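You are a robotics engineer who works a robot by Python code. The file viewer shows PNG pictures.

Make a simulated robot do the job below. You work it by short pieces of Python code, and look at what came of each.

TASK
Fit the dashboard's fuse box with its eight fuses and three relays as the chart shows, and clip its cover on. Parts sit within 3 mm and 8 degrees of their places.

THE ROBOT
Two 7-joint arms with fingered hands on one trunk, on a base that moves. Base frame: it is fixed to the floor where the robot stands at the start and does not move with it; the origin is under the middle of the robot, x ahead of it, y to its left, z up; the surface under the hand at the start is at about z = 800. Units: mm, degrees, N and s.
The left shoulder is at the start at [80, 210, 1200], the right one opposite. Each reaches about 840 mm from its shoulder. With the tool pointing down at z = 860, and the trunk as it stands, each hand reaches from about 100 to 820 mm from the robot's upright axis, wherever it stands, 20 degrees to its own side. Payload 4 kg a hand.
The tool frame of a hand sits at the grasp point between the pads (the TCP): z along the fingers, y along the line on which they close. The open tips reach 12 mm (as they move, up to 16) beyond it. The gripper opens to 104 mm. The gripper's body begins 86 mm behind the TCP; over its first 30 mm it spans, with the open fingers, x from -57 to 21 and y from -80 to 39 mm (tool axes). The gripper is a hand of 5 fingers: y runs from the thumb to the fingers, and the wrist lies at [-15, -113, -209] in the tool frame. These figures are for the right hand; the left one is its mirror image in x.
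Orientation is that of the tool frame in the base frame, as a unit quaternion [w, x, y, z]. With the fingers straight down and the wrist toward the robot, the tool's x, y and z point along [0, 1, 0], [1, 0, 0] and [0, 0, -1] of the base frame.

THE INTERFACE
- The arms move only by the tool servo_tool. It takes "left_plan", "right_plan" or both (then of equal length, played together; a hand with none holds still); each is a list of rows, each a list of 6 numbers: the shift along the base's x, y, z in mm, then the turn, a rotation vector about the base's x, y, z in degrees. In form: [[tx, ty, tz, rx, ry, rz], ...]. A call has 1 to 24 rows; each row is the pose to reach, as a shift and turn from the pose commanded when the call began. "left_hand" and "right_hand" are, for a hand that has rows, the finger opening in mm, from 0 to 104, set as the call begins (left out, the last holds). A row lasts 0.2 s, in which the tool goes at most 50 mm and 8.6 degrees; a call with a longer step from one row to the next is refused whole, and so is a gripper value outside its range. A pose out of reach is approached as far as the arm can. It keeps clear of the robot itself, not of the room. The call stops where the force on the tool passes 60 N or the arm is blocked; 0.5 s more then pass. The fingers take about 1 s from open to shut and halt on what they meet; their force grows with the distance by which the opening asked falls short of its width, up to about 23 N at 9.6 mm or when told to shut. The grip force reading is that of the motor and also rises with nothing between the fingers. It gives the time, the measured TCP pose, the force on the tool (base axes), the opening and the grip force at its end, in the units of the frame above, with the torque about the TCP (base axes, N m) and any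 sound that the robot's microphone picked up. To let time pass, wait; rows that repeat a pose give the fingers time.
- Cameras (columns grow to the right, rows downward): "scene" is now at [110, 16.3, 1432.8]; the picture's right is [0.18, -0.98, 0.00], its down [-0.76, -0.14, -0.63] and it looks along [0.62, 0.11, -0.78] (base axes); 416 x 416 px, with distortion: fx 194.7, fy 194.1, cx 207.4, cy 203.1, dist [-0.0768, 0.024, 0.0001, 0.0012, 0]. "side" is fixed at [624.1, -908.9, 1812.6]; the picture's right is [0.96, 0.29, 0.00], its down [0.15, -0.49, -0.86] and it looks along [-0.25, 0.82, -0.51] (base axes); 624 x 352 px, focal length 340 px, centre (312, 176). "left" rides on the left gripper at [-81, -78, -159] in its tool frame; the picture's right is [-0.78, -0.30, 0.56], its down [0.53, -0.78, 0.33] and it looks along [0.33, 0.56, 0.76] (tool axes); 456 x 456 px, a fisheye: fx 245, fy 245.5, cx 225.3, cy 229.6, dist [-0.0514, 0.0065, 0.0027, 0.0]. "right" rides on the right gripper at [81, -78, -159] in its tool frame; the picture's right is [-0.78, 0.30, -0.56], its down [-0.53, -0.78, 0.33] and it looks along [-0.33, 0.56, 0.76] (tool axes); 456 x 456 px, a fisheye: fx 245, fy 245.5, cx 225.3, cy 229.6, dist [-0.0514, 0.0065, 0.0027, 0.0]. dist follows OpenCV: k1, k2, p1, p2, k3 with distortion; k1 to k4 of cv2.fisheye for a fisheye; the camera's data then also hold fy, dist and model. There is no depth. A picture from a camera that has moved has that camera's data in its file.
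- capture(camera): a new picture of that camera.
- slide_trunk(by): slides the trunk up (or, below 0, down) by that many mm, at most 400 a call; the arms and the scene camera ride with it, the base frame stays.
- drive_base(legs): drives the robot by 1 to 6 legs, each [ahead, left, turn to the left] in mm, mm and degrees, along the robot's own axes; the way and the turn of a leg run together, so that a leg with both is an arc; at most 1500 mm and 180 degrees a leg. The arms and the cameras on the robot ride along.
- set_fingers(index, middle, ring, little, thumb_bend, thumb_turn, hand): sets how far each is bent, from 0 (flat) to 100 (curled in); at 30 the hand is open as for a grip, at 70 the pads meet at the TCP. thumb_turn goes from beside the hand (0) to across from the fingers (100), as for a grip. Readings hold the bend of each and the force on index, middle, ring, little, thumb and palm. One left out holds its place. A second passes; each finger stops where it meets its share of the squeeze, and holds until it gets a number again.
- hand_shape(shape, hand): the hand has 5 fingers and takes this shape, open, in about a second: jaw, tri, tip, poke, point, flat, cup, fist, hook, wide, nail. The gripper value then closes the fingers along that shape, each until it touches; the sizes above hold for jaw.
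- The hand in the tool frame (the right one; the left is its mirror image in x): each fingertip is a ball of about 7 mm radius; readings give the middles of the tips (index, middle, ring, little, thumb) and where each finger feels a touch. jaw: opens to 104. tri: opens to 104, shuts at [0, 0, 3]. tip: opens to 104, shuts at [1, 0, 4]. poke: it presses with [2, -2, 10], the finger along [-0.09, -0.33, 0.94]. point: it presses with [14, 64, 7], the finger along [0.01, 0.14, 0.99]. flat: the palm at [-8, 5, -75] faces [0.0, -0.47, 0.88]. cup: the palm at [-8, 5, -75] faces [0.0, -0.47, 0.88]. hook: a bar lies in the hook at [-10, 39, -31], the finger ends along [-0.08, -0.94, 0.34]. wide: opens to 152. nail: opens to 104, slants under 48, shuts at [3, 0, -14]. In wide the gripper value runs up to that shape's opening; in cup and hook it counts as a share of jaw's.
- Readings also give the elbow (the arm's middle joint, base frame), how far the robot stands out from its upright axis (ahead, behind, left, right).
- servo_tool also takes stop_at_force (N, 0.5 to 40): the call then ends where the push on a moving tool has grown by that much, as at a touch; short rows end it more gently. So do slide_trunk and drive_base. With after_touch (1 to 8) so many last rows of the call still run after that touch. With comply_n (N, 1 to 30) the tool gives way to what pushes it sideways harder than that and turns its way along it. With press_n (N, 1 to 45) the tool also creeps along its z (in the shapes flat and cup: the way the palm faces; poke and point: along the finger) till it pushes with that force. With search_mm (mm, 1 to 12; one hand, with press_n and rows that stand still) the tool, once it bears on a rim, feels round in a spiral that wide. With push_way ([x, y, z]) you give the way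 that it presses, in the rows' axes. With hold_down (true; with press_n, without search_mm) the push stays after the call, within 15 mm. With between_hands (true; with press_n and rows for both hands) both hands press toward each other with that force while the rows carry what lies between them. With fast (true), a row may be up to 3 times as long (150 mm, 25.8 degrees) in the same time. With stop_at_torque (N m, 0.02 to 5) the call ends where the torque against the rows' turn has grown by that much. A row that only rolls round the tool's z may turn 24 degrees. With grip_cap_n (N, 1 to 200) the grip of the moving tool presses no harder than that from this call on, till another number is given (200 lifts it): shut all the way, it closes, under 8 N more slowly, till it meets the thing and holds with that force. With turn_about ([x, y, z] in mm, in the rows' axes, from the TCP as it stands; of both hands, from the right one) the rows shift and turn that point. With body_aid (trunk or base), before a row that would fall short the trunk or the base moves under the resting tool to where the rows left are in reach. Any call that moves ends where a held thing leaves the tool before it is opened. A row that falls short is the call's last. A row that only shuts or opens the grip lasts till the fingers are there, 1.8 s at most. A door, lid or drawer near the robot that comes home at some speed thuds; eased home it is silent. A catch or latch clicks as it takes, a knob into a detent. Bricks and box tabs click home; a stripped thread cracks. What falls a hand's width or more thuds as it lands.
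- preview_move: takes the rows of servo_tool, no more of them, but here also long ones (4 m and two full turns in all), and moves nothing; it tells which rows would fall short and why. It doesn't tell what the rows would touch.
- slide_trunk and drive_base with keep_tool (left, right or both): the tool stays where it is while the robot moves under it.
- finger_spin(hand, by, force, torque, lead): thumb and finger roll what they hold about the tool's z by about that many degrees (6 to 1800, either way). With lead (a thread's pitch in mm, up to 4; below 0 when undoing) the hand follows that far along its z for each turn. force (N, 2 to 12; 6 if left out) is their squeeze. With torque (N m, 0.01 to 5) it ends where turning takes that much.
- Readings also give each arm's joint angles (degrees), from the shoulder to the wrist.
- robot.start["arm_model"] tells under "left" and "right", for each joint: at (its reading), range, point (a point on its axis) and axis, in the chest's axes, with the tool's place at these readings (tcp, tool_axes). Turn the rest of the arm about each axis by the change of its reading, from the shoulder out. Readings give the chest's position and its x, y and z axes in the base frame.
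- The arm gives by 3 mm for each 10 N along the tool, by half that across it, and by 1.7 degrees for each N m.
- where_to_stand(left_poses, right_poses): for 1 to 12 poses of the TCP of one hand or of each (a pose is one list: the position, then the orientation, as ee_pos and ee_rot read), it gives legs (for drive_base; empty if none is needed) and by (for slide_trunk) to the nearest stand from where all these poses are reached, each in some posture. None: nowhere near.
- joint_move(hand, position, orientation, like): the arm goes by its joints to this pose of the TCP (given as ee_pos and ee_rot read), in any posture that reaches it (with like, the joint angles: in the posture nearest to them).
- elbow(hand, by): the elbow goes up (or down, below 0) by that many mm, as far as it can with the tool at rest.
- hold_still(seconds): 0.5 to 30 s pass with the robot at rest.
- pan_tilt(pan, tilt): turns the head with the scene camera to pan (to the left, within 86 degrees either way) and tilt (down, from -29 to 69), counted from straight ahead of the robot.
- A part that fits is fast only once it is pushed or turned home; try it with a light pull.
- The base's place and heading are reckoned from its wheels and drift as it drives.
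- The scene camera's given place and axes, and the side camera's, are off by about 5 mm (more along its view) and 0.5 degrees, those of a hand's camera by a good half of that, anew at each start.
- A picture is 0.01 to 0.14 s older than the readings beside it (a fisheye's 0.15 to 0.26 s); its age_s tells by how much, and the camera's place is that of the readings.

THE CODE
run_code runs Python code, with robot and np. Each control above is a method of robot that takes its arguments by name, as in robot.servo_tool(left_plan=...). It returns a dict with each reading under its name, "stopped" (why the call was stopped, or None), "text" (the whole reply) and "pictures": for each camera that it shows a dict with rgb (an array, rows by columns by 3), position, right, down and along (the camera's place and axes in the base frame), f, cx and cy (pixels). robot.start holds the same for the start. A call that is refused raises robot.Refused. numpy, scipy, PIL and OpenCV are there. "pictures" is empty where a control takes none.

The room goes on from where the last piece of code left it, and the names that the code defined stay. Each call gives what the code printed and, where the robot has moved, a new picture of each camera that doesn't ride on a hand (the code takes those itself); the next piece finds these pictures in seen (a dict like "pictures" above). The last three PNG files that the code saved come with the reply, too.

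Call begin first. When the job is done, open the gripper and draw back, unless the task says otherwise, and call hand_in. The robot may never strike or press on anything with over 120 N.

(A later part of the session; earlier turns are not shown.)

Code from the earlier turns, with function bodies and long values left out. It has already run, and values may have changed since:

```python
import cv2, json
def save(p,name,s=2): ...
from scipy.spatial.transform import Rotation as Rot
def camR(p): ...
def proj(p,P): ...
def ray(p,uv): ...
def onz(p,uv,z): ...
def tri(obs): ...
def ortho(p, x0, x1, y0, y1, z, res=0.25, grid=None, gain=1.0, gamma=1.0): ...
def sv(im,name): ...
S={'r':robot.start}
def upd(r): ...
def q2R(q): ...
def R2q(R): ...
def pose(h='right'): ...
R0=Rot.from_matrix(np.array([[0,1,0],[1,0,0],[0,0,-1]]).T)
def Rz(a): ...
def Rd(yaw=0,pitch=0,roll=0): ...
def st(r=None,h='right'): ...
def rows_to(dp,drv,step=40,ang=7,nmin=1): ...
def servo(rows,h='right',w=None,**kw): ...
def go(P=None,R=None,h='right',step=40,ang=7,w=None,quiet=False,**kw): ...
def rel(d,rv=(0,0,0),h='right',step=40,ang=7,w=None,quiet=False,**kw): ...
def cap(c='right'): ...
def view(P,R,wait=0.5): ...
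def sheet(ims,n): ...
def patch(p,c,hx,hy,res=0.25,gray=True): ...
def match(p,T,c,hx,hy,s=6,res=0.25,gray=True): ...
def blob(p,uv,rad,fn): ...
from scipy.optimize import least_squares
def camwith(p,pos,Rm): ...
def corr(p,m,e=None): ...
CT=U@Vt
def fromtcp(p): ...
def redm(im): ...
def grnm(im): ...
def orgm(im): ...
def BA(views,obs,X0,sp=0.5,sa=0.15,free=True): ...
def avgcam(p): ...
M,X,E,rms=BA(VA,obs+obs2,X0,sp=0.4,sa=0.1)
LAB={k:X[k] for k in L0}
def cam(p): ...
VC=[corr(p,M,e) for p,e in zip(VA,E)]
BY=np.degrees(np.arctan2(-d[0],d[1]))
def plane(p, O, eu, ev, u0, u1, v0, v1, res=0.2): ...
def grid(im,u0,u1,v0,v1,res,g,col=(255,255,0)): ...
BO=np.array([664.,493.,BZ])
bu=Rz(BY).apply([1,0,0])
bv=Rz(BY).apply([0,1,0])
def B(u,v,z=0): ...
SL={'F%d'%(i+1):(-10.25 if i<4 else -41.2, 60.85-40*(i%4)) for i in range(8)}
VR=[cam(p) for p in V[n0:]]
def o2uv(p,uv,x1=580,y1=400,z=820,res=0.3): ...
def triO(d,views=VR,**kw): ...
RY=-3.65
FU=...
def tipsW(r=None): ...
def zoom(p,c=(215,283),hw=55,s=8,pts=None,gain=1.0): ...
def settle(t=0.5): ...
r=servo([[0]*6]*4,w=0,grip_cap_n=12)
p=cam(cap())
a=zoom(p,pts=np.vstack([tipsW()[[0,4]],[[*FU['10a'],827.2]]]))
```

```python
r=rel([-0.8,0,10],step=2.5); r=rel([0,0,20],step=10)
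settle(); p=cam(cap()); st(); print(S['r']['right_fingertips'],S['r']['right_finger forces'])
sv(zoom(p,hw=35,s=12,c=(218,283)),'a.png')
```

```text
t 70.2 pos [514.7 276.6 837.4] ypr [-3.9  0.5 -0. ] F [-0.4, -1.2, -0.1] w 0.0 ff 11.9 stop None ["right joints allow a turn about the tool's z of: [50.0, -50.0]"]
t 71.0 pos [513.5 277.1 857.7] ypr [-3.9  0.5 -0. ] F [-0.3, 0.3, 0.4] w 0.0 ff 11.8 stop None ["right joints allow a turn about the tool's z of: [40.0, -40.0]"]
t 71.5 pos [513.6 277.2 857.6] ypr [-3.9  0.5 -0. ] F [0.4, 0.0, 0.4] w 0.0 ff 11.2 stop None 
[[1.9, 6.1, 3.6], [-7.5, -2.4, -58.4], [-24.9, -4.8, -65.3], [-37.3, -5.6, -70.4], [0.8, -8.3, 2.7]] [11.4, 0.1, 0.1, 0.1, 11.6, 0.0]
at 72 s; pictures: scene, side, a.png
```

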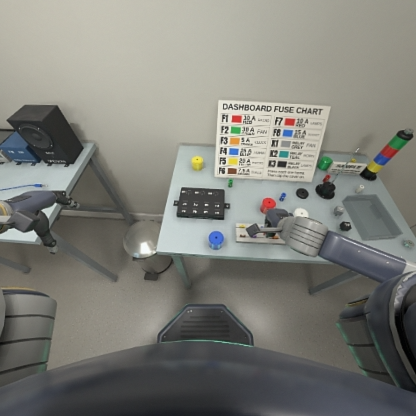

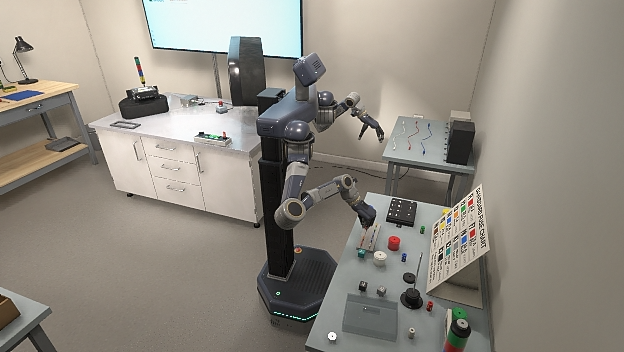

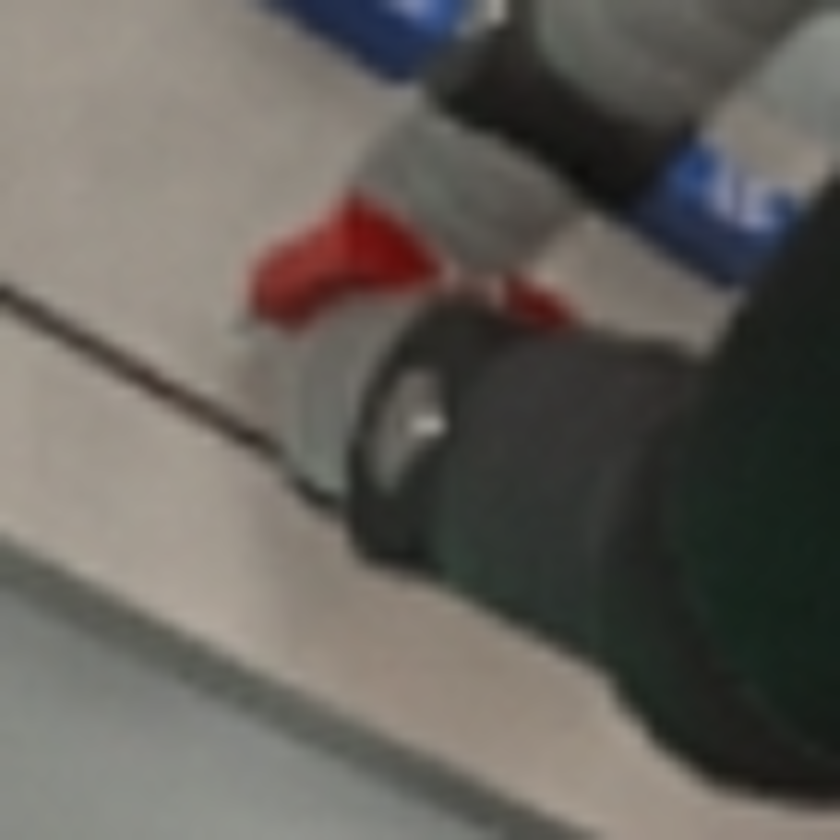

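```python
LB={k:np.array([(v-BO)@bu,(v-BO)@bv]) for k,v in LAB.items()}
def g32(im): return cv2.cvtColor(im,cv2.COLOR_RGB2GRAY).astype(np.float32)
TB={k:np.median([g32(plane(VC[i],B(*c),bu,bv,-6,6,-9,9,0.25)) for i in (1,3,7,8,9,11)],0).astype(np.float32) for k,c in LB.items()}
def locbox(p,s=4,thr=0.88,verbose=False):
    q=p
    for it in range(2):
        P=[];UV=[]
        for k,c in LB.items():
            uv=proj(q,B(*c))[0]
            if not(8<uv[0]<448 and 8<uv[1]<448): continue
            I=g32(plane(q,B(*c),bu,bv,-6-s,6+s,-9-s,9+s,0.25)); m=cv2.matchTemplate(I,TB[k],cv2.TM_CCOEFF_NORMED)
            _,mx,_,(u,v)=cv2.minMaxLoc(m)
            if mx<thr or not(0<u<m.shape[1]-1 and 0<v<m.shape[0]-1): continue
            du=0.5*(m[v,u-1]-m[v,u+1])/(m[v,u-1]-2*m[v,u]+m[v,u+1]); dv=0.5*(m[v-1,u]-m[v+1,u])/(m[v-1,u]-2*m[v,u]+m[v+1,u])
            UV.append(proj(q,B(c[0]+s-(v+dv)*0.25,c[1]+s-(u+du)*0.25))[0]); P.append(B(*c))
        if not P: print('no labels'); p['e']=np.zeros(6); return p
        P=np.array(P);UV=np.array(UV)
        f=lambda e: np.r_[((proj(corr(p,np.zeros(6),e),P)-UV)/0.12).ravel(),e/np.array([.7,.7,.6,.12,.12,.12])]
        e=least_squares(f,np.zeros(6),loss='soft_l1').x; q=corr(p,np.zeros(6),e)
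    q['e']=e; q['n']=len(P)
    if verbose: print('labels',len(P),'e',e.round(2),'rms',np.sqrt(((proj(q,P)-UV)**2).mean()).round(2))
    return q
# tool pose that belongs to a corrected camera
_p=corr(camwith({},np.array([81,-78,-159.]),CT),M); CPOS=_p['position']; CROT=camR(_p)
def toolof(q):
    Rm=camR(q).T@CROT; return np.array(q['position'])-Rm@CPOS, Rot.from_matrix(Rm)
def toB(P): d=np.array(P)-BO; return np.array([d@bu,d@bv,d[...,2]]).T
go([513.6,277,890],Rd(BY))
go(B(*SL['F1'],55),Rd(BY)); go(B(*SL['F1'],26),Rd(BY)); settle()
q=locbox(cam(cap()),verbose=True); T,Rt=toolof(q); print(toB(T).round(2),(Rt*R0.inv()).as_euler('ZYX',degrees=True).round(2))
sv(zoom(q,hw=35,s=12,c=(214,286),gain=1.5),'a.png'); save(q,'b.png',2)
```

```text
t 72.3 pos [515.6 277.2 889.5] ypr [-3.8 -0.1 -0.1] F [0.7, 0.1, 0.1] w 0.0 ff 11.9 stop None ["right joints allow a turn about the tool's z of: [40.0, -50.0]"]
t 74.6 pos [656.6 554.3 885.5] ypr [-3.8 -0.2 -0.1] F [0.5, -1.1, -0.2] w 0.0 ff 11.8 stop None ["right joints allow a turn about the tool's z of: [90.0, -150.0]"]
t 75.5 pos [658.8 555.4 858.3] ypr [-3.9  0.3  0.2] F [-0.2, 0.3, -0.1] w 0.0 ff 11.8 stop None ["right joints allow a turn about the tool's z of: [80.0, -140.0]"]
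labels 8 e [ 0.12 -0.34  0.06  0.06 -0.04 -0.06] rms 0.03
[-9.12 60.67 27.18] [-3.86  0.3   0.33]
at 76 s; pictures: scene, side, a.png, b.png
```

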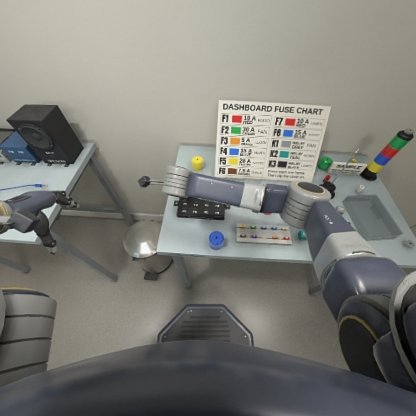

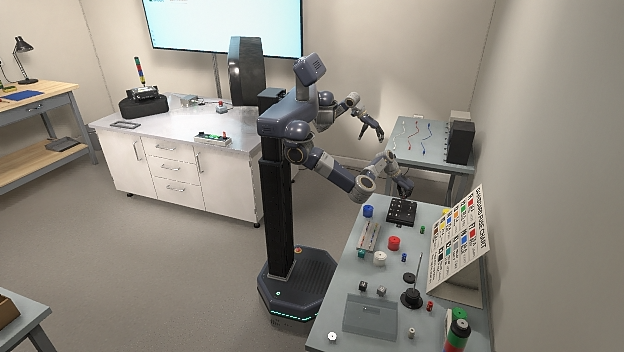

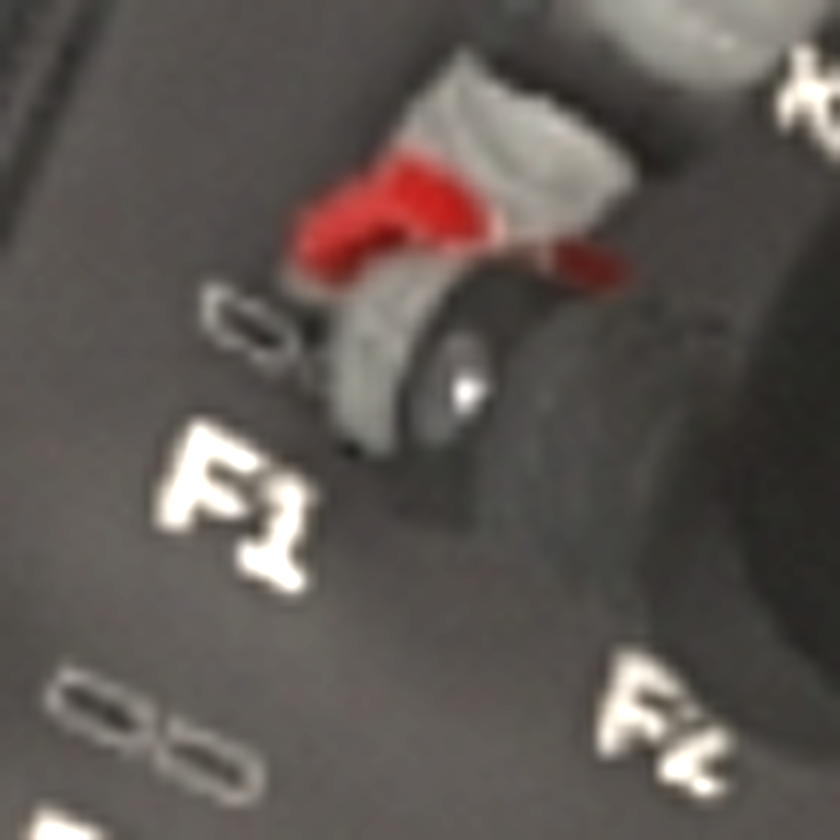

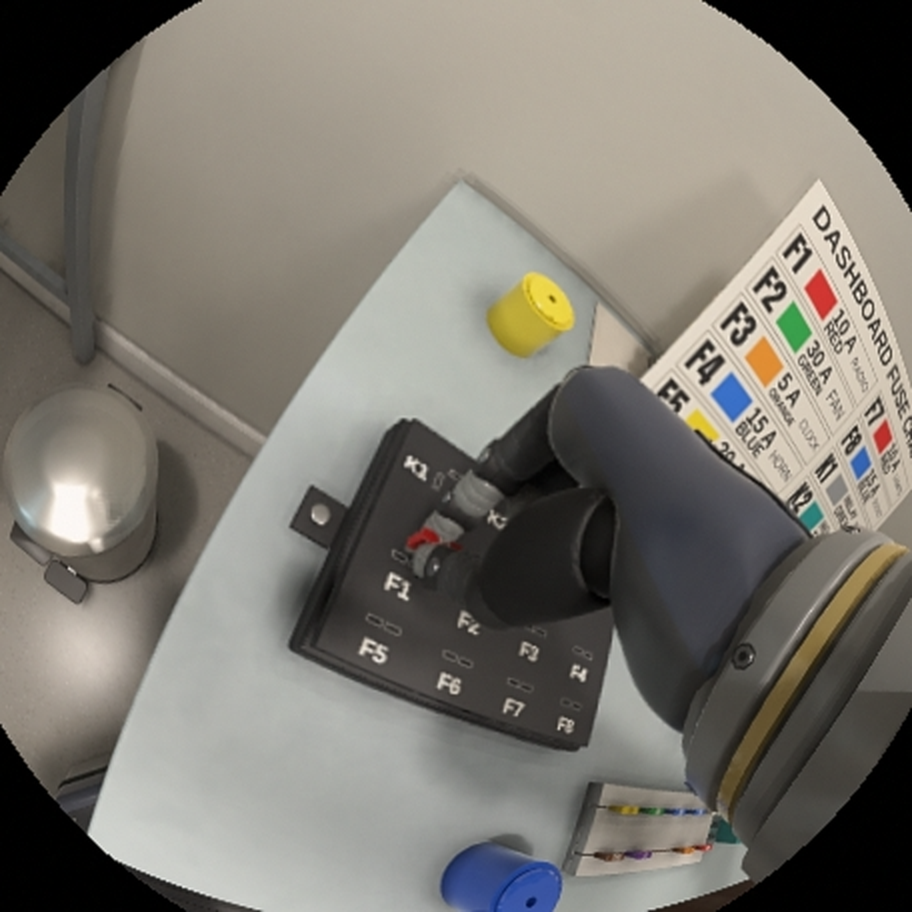

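```python
FW,FT,FH,BL=9.55,2.55,12.3,6.5
def fuse_edges():
    E=[]
    c=[np.array([b,a,z]) for z in (0,-FH) for (b,a) in ((FT,FW),(FT,-FW),(-FT,-FW),(-FT,FW))]
    for i in range(4): E+= [(c[i],c[(i+1)%4]),(c[4+i],c[4+(i+1)%4]),(c[i],c[i+4])]
    for s in (1,-1):
        b=[np.array([0,s*2.05,-FH]),np.array([0,s*2.05,-FH-BL]),np.array([0,s*7.25,-FH-BL]),np.array([0,s*7.25,-FH])]
        E+=[(b[0],b[1]),(b[1],b[2]),(b[2],b[3])]
    return np.array(E)
FE=fuse_edges()
def fpose(x,P):  # x: top centre in box frame (u,v,z), rotvec deg (about u, v, z)
    L=Rot.from_rotvec(x[3:6],degrees=True).apply(np.array(P).reshape(-1,3))+x[:3]
    return BO+L[:,:1]*bu+L[:,1:2]*bv+L[:,2:3]*np.array([0,0,1])
def wire(p,W,c=(214,286),hw=25,s=16,gain=1.5,col=(0,255,255),im=None):
    x0=int(c[0]-hw); y0=int(c[1]-hw)
    if im is None: im=zoom(p,c,hw,s,gain=gain)
    uv=((proj(p,W.reshape(-1,3))-[x0,y0]+0.5)*s-0.5).reshape(-1,2,2)
    for a,b in uv: cv2.line(im,tuple(int(round(t)) for t in a),tuple(int(round(t)) for t in b),col,1,cv2.LINE_AA)
    return im
def z2uv(xy,c=(214,286),hw=35,s=12): return (np.array(xy,float)+0.5)/s-0.5+np.array([int(c[0]-hw),int(c[1]-hw)])
pts=[((FT,FW,0),(403,148)),((FT,FW,-FH),(297,218)),((-FT,FW,-FH),(288,265)),((FT,-FW,0),(634,268)),((0,7.25,-FH-BL),(278,287))]
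tb=toB(T); x0=np.r_[tb+[-0.5,1,0],0,0,0]
f=lambda x: np.r_[((proj(q,fpose(x,[a for a,_ in pts]))-np.array([z2uv(b) for _,b in pts]))/0.4).ravel(),(x-x0)/np.array([2,2,0.7,6,8,8])]
x=least_squares(f,x0).x; print(x.round(2),(x-x0).round(2),f(x).round(1),toB(fpose(x,[(0,4.65,-18.8),(0,-4.65,-18.8)])).round(2))
a=wire(q,fpose(x,FE)); 
# a rack fuse for comparison
pr_=VR[1]; xr=np.r_[toB([*FU['3'],827.2]),0,0,0]; c=proj(pr_,fpose(xr,[0,0,-6]))[0]
sv(np.hstack([zoom(q,(214,286),25,16,gain=1.5),a]),'a.png')
b=wire(p,fpose(xr,FE),c=proj(p,fpose(xr,[0,0,-6]))[0],gain=1.2); c_=wire(pr_,fpose(xr,FE),c=c,gain=1.2); sv(np.hstack([b,c_]),'b.png')
```

```text
[-6.86 61.44 27.44 -0.48  8.96  3.15] [ 2.76 -0.23  0.26 -0.48  8.96  3.15] [-0.4 -0.2  1.5 -1.5  0.   1.7 -0.8  0.2 -0.5 -0.1  1.4 -0.1  0.4 -0.1
  1.1  0.4] [[-10.04  65.84   8.85]
 [ -9.52  56.56   8.89]]
at 76 s; pictures: a.png, b.png
```

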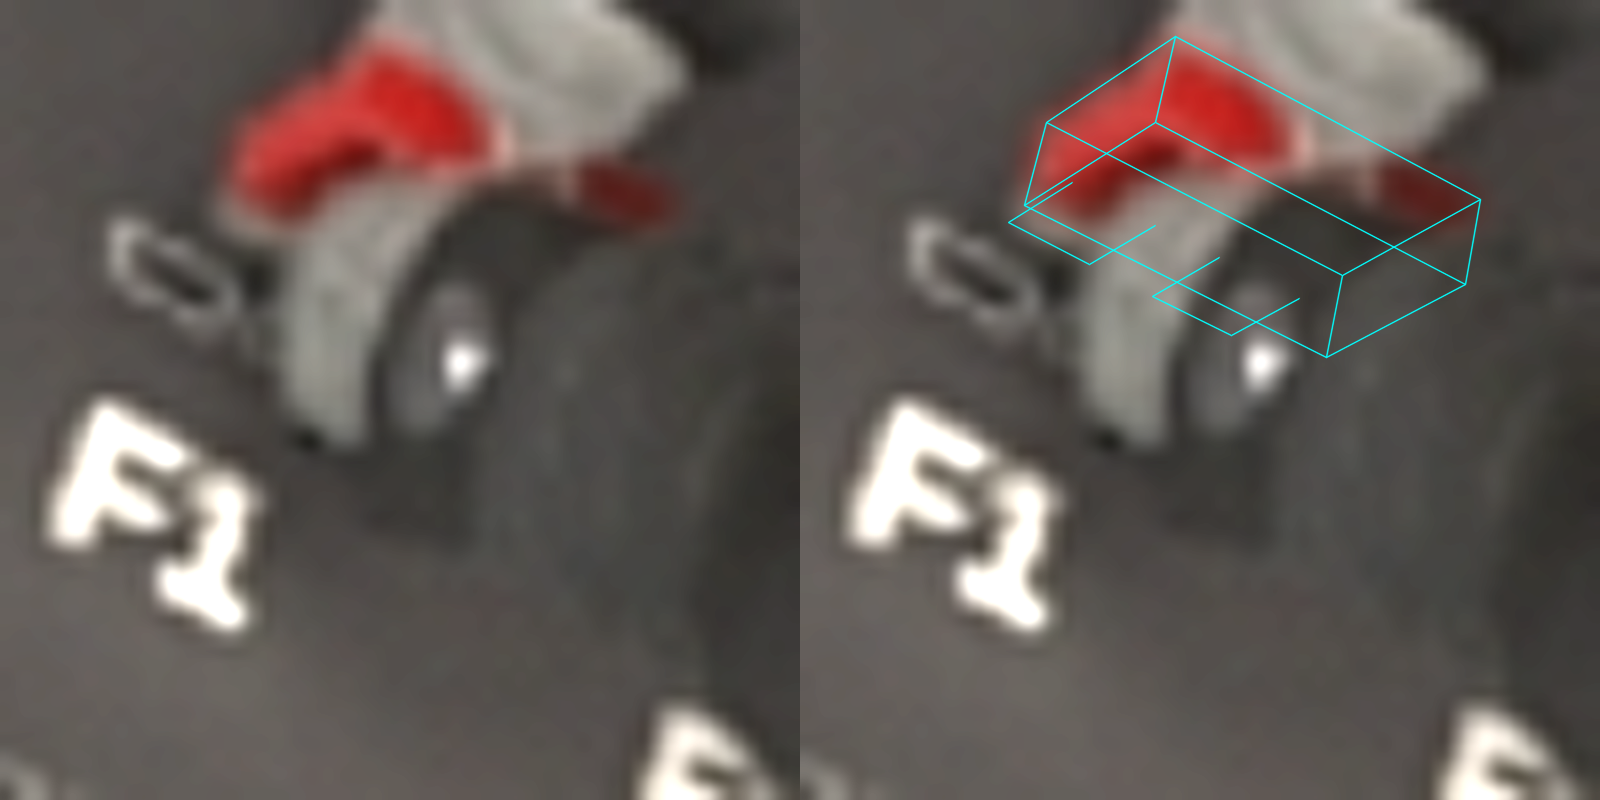

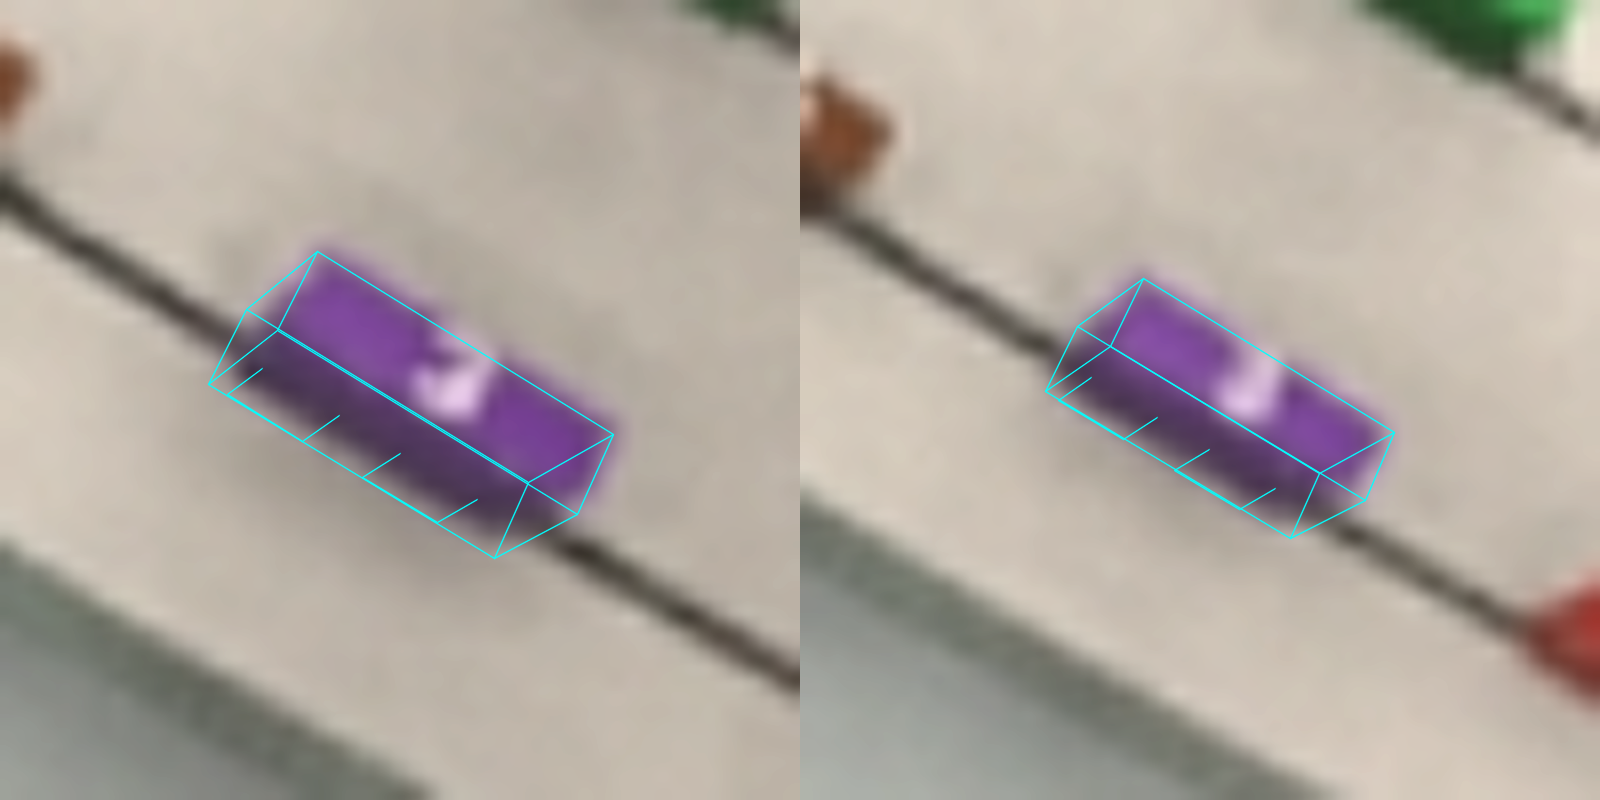

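```python
RB=Rz(BY)
def held_from(x,q,tipc=(0,0,-FH-BL)):
    T,Rt=toolof(q); Pw=fpose(x,[tipc])[0]; Rw=RB*Rot.from_rotvec(x[3:6],degrees=True)
    return Rt.inv().apply(Pw-T), Rt.inv()*Rw
def held_now(H,q):
    T,Rt=toolof(q); Pw=T+Rt.apply(H[0]); Rw=Rt*H[1]
    return toB(Pw),(RB.inv()*Rw).as_rotvec(degrees=True)
def look(verbose=False):
    settle(); return locbox(cam(cap()),verbose=verbose)
def align(H,uvz,rot=(0,0,0),n=4,tol=0.3,q=None):
    for i in range(n+1):
        if q is None or i>0: q=look()
        T,Rt=toolof(q); pb,rb=held_now(H,q); print(' tip',pb.round(2),'rot',rb.round(1),'n',q.get('n'),'F',S['r']['right_mean force'])
        e=np.array(uvz)-pb
        if i==n or (abs(e[0])<tol and abs(e[1])<tol*1.4 and abs(e[2])<1 and np.abs(rb-rot).max()<1.0): break
        Rn=RB*Rot.from_rotvec(rot,degrees=True)*H[1].inv()
        drv=(Rn*Rt.inv()).as_rotvec(degrees=True)
        if np.abs(drv).max()<0.7: drv*=0; Rn=Rt
        Tn=B(*uvz)-Rn.apply(H[0])
        servo(rows_to(Tn-T,drv,step=15,ang=4,nmin=2))
    return q
H=held_from(x,q); print(H[0])
q=align(H,(*SL['F1'],2.5),rot=(0,1.5,0.5),q=q)
def xnow(H,q):
    pb,rb=held_now(H,q); return np.r_[pb+Rot.from_rotvec(rb,degrees=True).apply([0,0,FH+BL]),rb]
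sv(np.hstack([zoom(q,(214,286),25,16,gain=1.5),wire(q,fpose(xnow(H,q),FE))]),'a.png'); st()
```

```text
[ 0.42766019 -0.56642011 18.31356755]
 tip [-9.78 61.2   8.87] rot [-0.5  9.   3.1] n 8 F [0.36, 0.05, -0.1]
 tip [-9.89 59.8   3.3 ] rot [-0.1  1.3  0.4] n 8 F [-0.03, -0.47, 0.25]
 tip [-9.94 61.2   2.27] rot [-0.1  1.3  0.4] n 8 F [-0.06, 0.27, -0.06]
 tip [-9.91 61.18  2.31] rot [-0.1  1.3  0.4] n 8 F [0.16, 0.23, -0.12]
 tip [-11.14  61.03   2.96] rot [-0.   1.3  0.4] n 7 F [-0.29, -0.13, 0.21]
t 80.4 pos [654.3 554.1 853.2] ypr [-6.6 -7.3  0.7] F [-0.2, 0.2, 0.7] w 0.0 ff 11.9 stop None
at 80 s; pictures: scene, side, a.png
```

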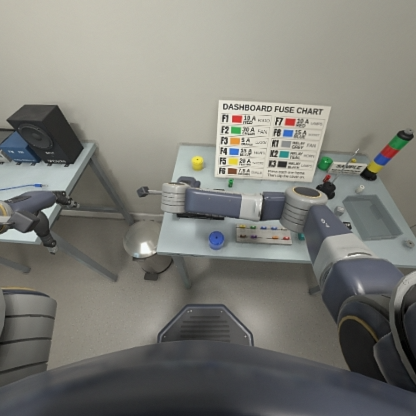

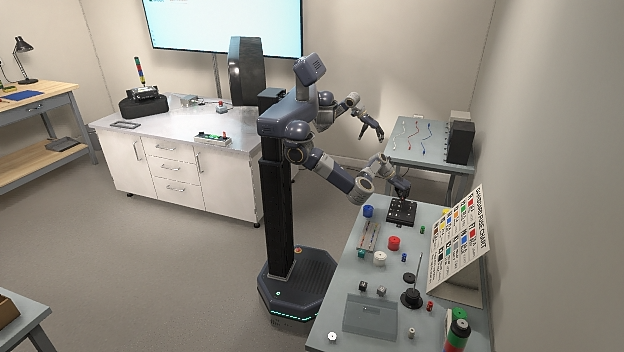

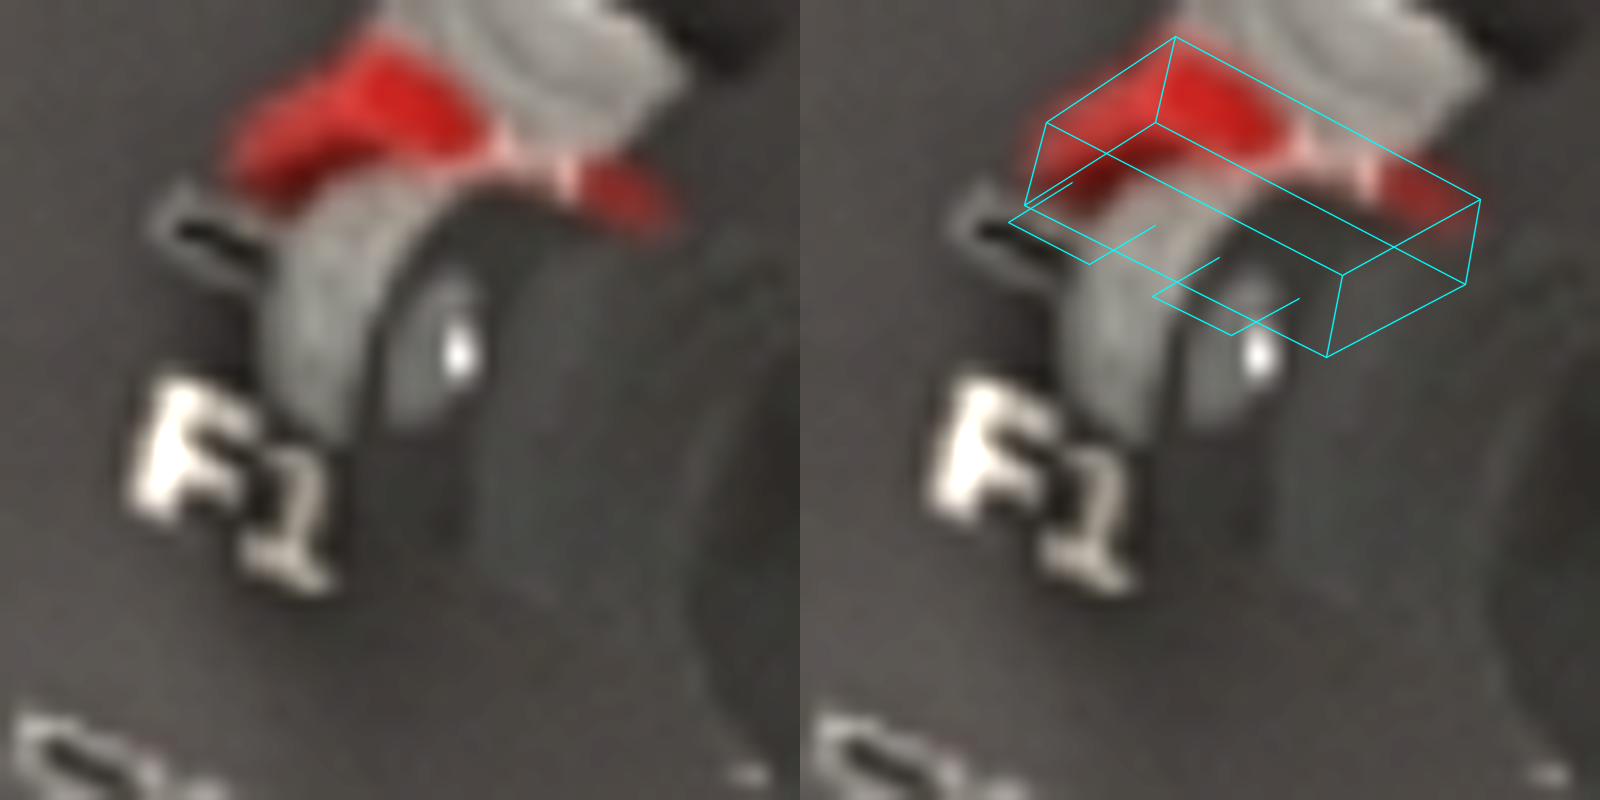

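```python
def relB(d,**kw): return rel(d[0]*bu+d[1]*bv+np.array([0,0,d[2]]),**kw)
def show(H,q,name='a.png'):
    pb,rb=held_now(H,q); print('tip',pb.round(2),'rot',rb.round(1),'F',S['r'].get('right_mean force'),S['r']['right_finger forces'])
    sv(np.hstack([zoom(q,(214,286),25,16,gain=1.5),wire(q,fpose(xnow(H,q),FE))]),name)
relB([0.5,0,-1.2]); q=look(); show(H,q)
r=relB([0,0,-8],step=0.7,stop_at_force=3); q=look(); show(H,q,'b.png')
```

```text
t 80.9 pos [655.2 554.2 851.7] ypr [-6.6 -7.3  0.8] F [0.0, 0.4, 0.0] w 0.0 ff 12.3 stop None ["right joints allow a turn about the tool's z of: [100.0, -70.0]"]
tip [-11.12  60.62   1.26] rot [-0.1  1.3  0.4] F [-0.49, 0.1, -0.06] [11.3, 0.1, 0.1, 0.0, 11.6, 0.1]
t 83.8 pos [656.6 552.9 846.5] ypr [-6.6 -7.3  0.8] F [0.8, 0.7, 0.4] w 0.0 ff 12.2 stop stopped in row 10 (right hand): the force on the tool changed by as much as was asked; the commanded pose now lies on the row's line, as far along as the tool got ["right joints allow a turn about the tool's z of: [90.0, -70.0]", "stopped in row 10 (right hand): the force on the tool changed by as much as was asked; the commanded pose now lies on the row's line, as far along as the tool got"]
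tip [-10.55  60.96  -2.69] rot [-0.1  1.2  0.4] F [0.83, -0.13, 1.02] [12.1, 0.0, 0.0, 0.0, 10.7, 0.1]
at 84 s; pictures: scene, side, a.png, b.png
```

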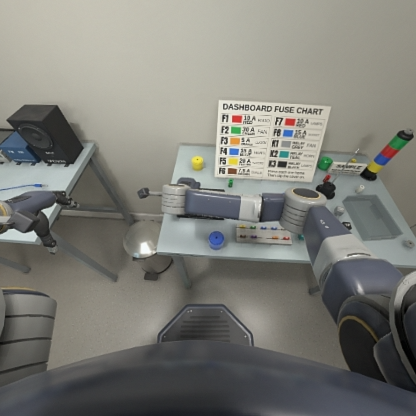

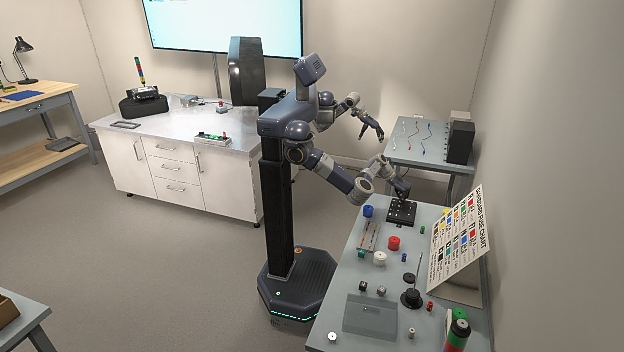

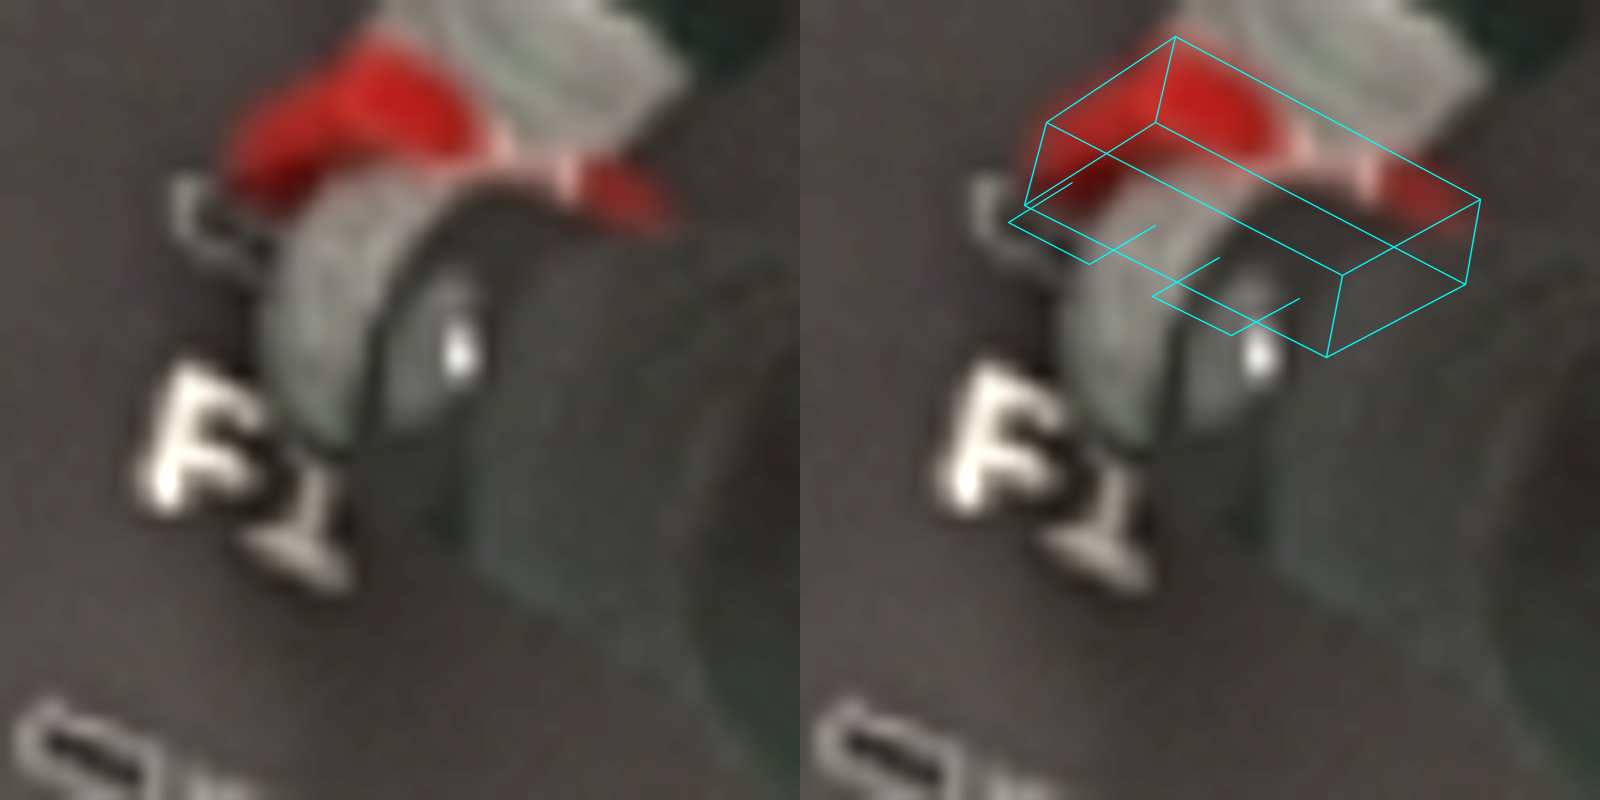

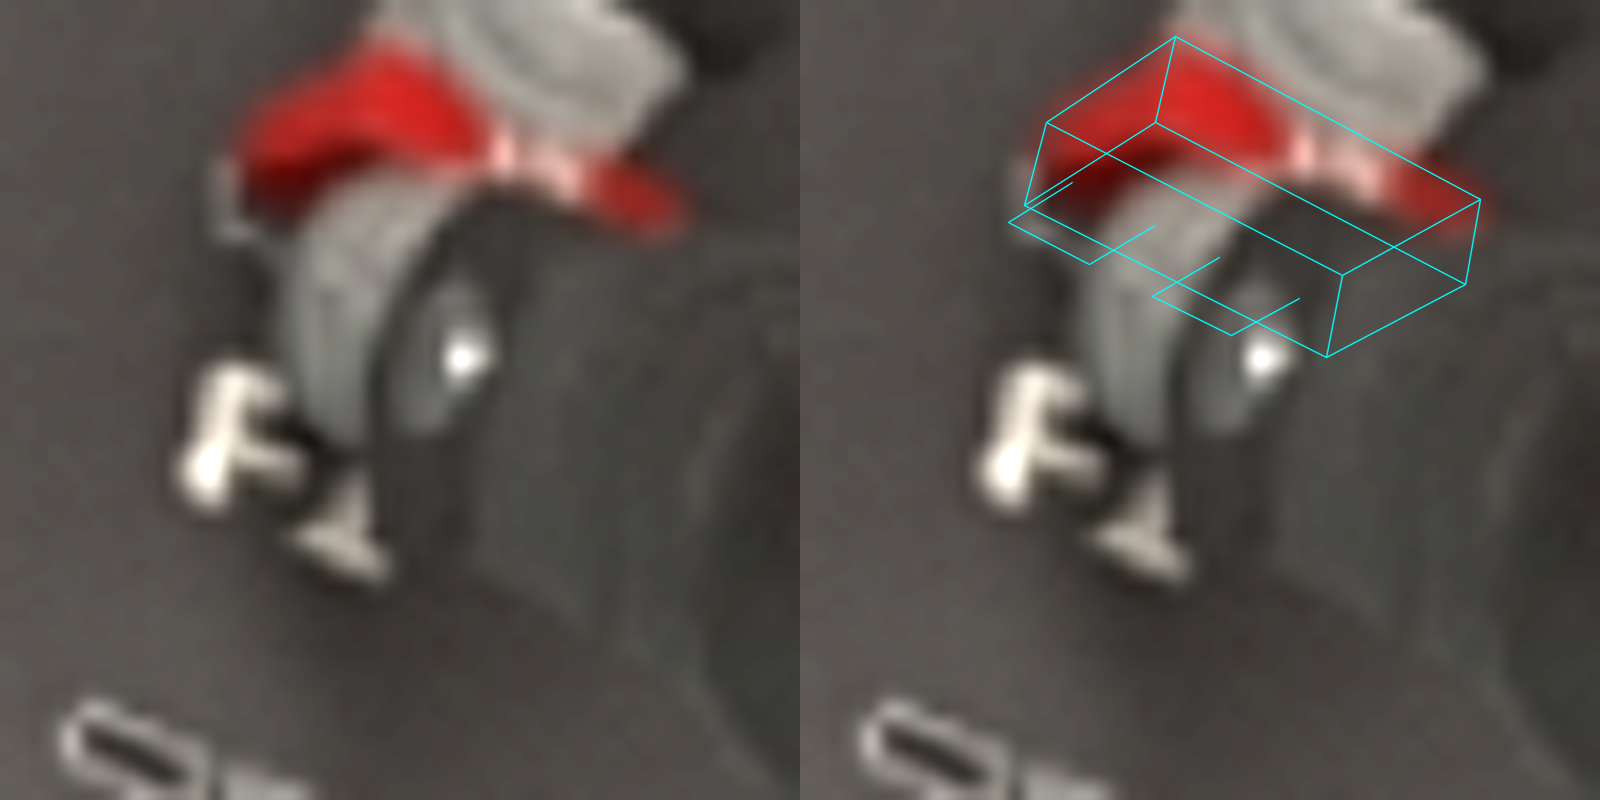

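```python
r=relB([0,0,-5],step=0.5,stop_at_force=7); q=look(); show(H,q,'b.png')
```

```text
t 86.7 pos [656.7 553.9 845.5] ypr [-6.6 -7.5  1. ] F [0.9, -0.3, 7.2] w 0.0 ff 12.1 stop None ["right joints allow a turn about the tool's z of: [90.0, -70.0]"]
tip [-10.43  61.17  -4.24] rot [-0.   1.1  0.4] F [1.07, -1.01, 7.65] [12.7, 0.0, 0.0, 0.0, 11.1, 0.1]
at 87 s; pictures: scene, side, b.png
```

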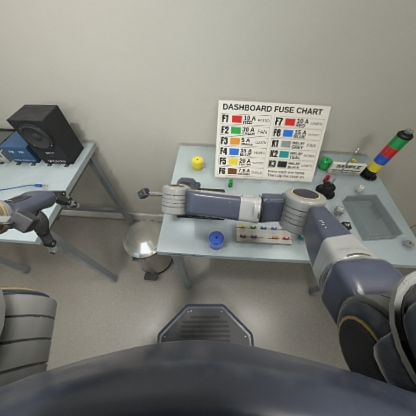

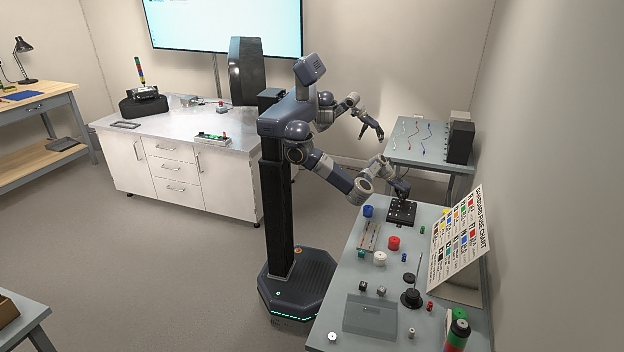

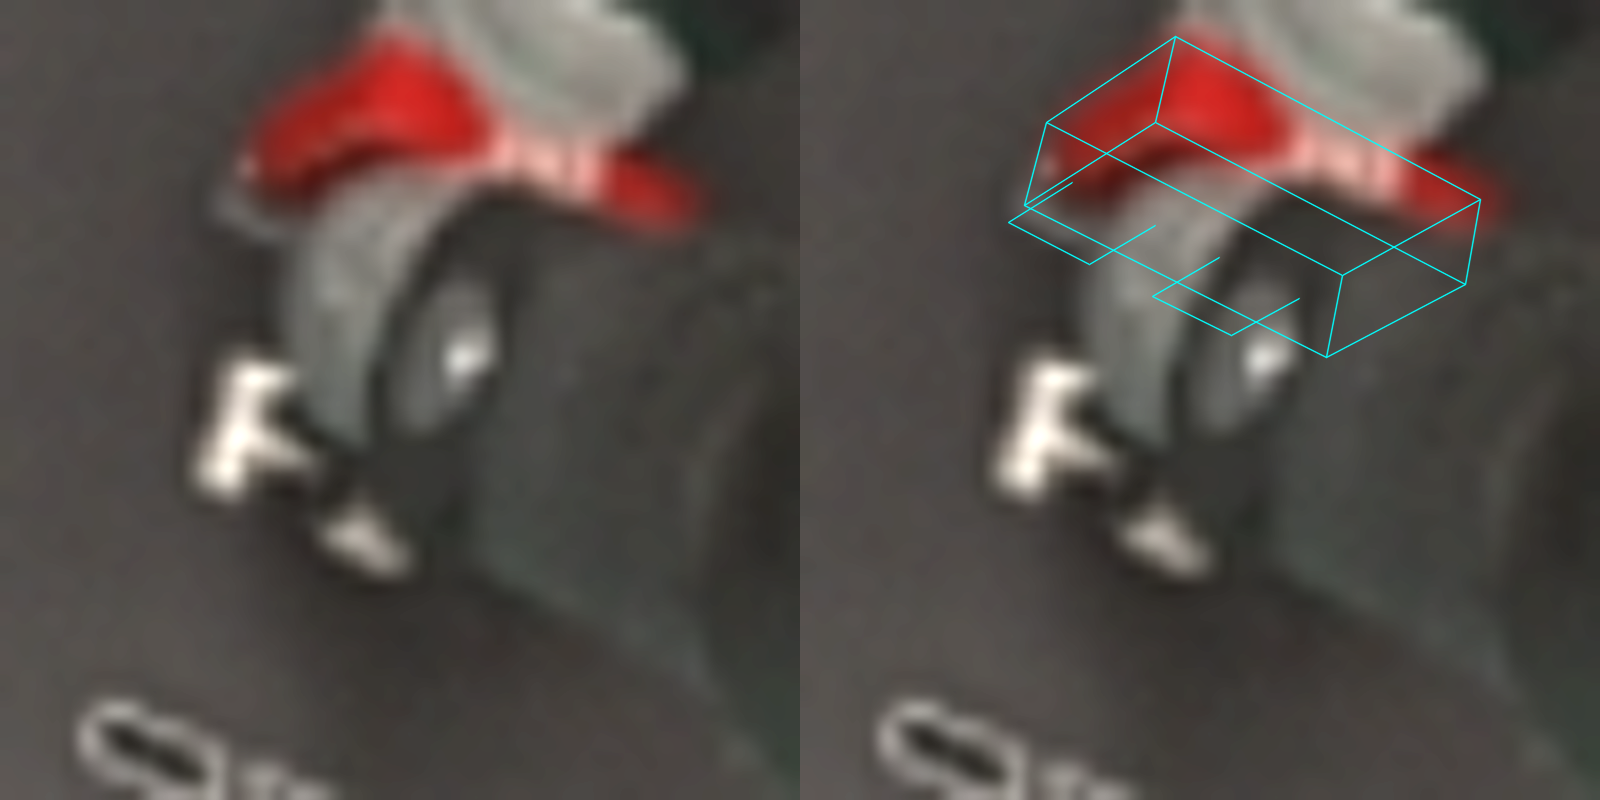

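```python
r=servo([[0]*6]*3,w=0,grip_cap_n=20); st(); q=look(); show(H,q,'a.png')
r=relB([0,0,-4],step=0.4,stop_at_force=8); q=look(); show(H,q,'b.png')
```

```text
t 87.9 pos [656.8 554.  845. ] ypr [-6.6 -7.5  1. ] F [0.7, 0.0, 7.1] w 0.0 ff 19.9 stop None ["right joints allow a turn about the tool's z of: [90.0, -70.0]"]
tip [-10.48  61.4   -4.65] rot [-0.   1.1  0.4] F [1.56, 0.0, 6.31] [21.2, 0.0, 0.0, 0.1, 19.4, 0.0]
t 90.6 pos [656.4 553.6 844.2] ypr [-6.7 -7.7  0.9] F [1.3, -1.1, 11.6] w 0.0 ff 20.1 stop None ["right joints allow a turn about the tool's z of: [90.0, -70.0]"]
tip [-10.38  61.24  -5.95] rot [0.1 1.  0.4] F [1.27, -0.84, 11.15] [21.7, 0.1, 0.1, 0.0, 19.9, 0.0]
at 91 s; pictures: scene, side, a.png, b.png
```

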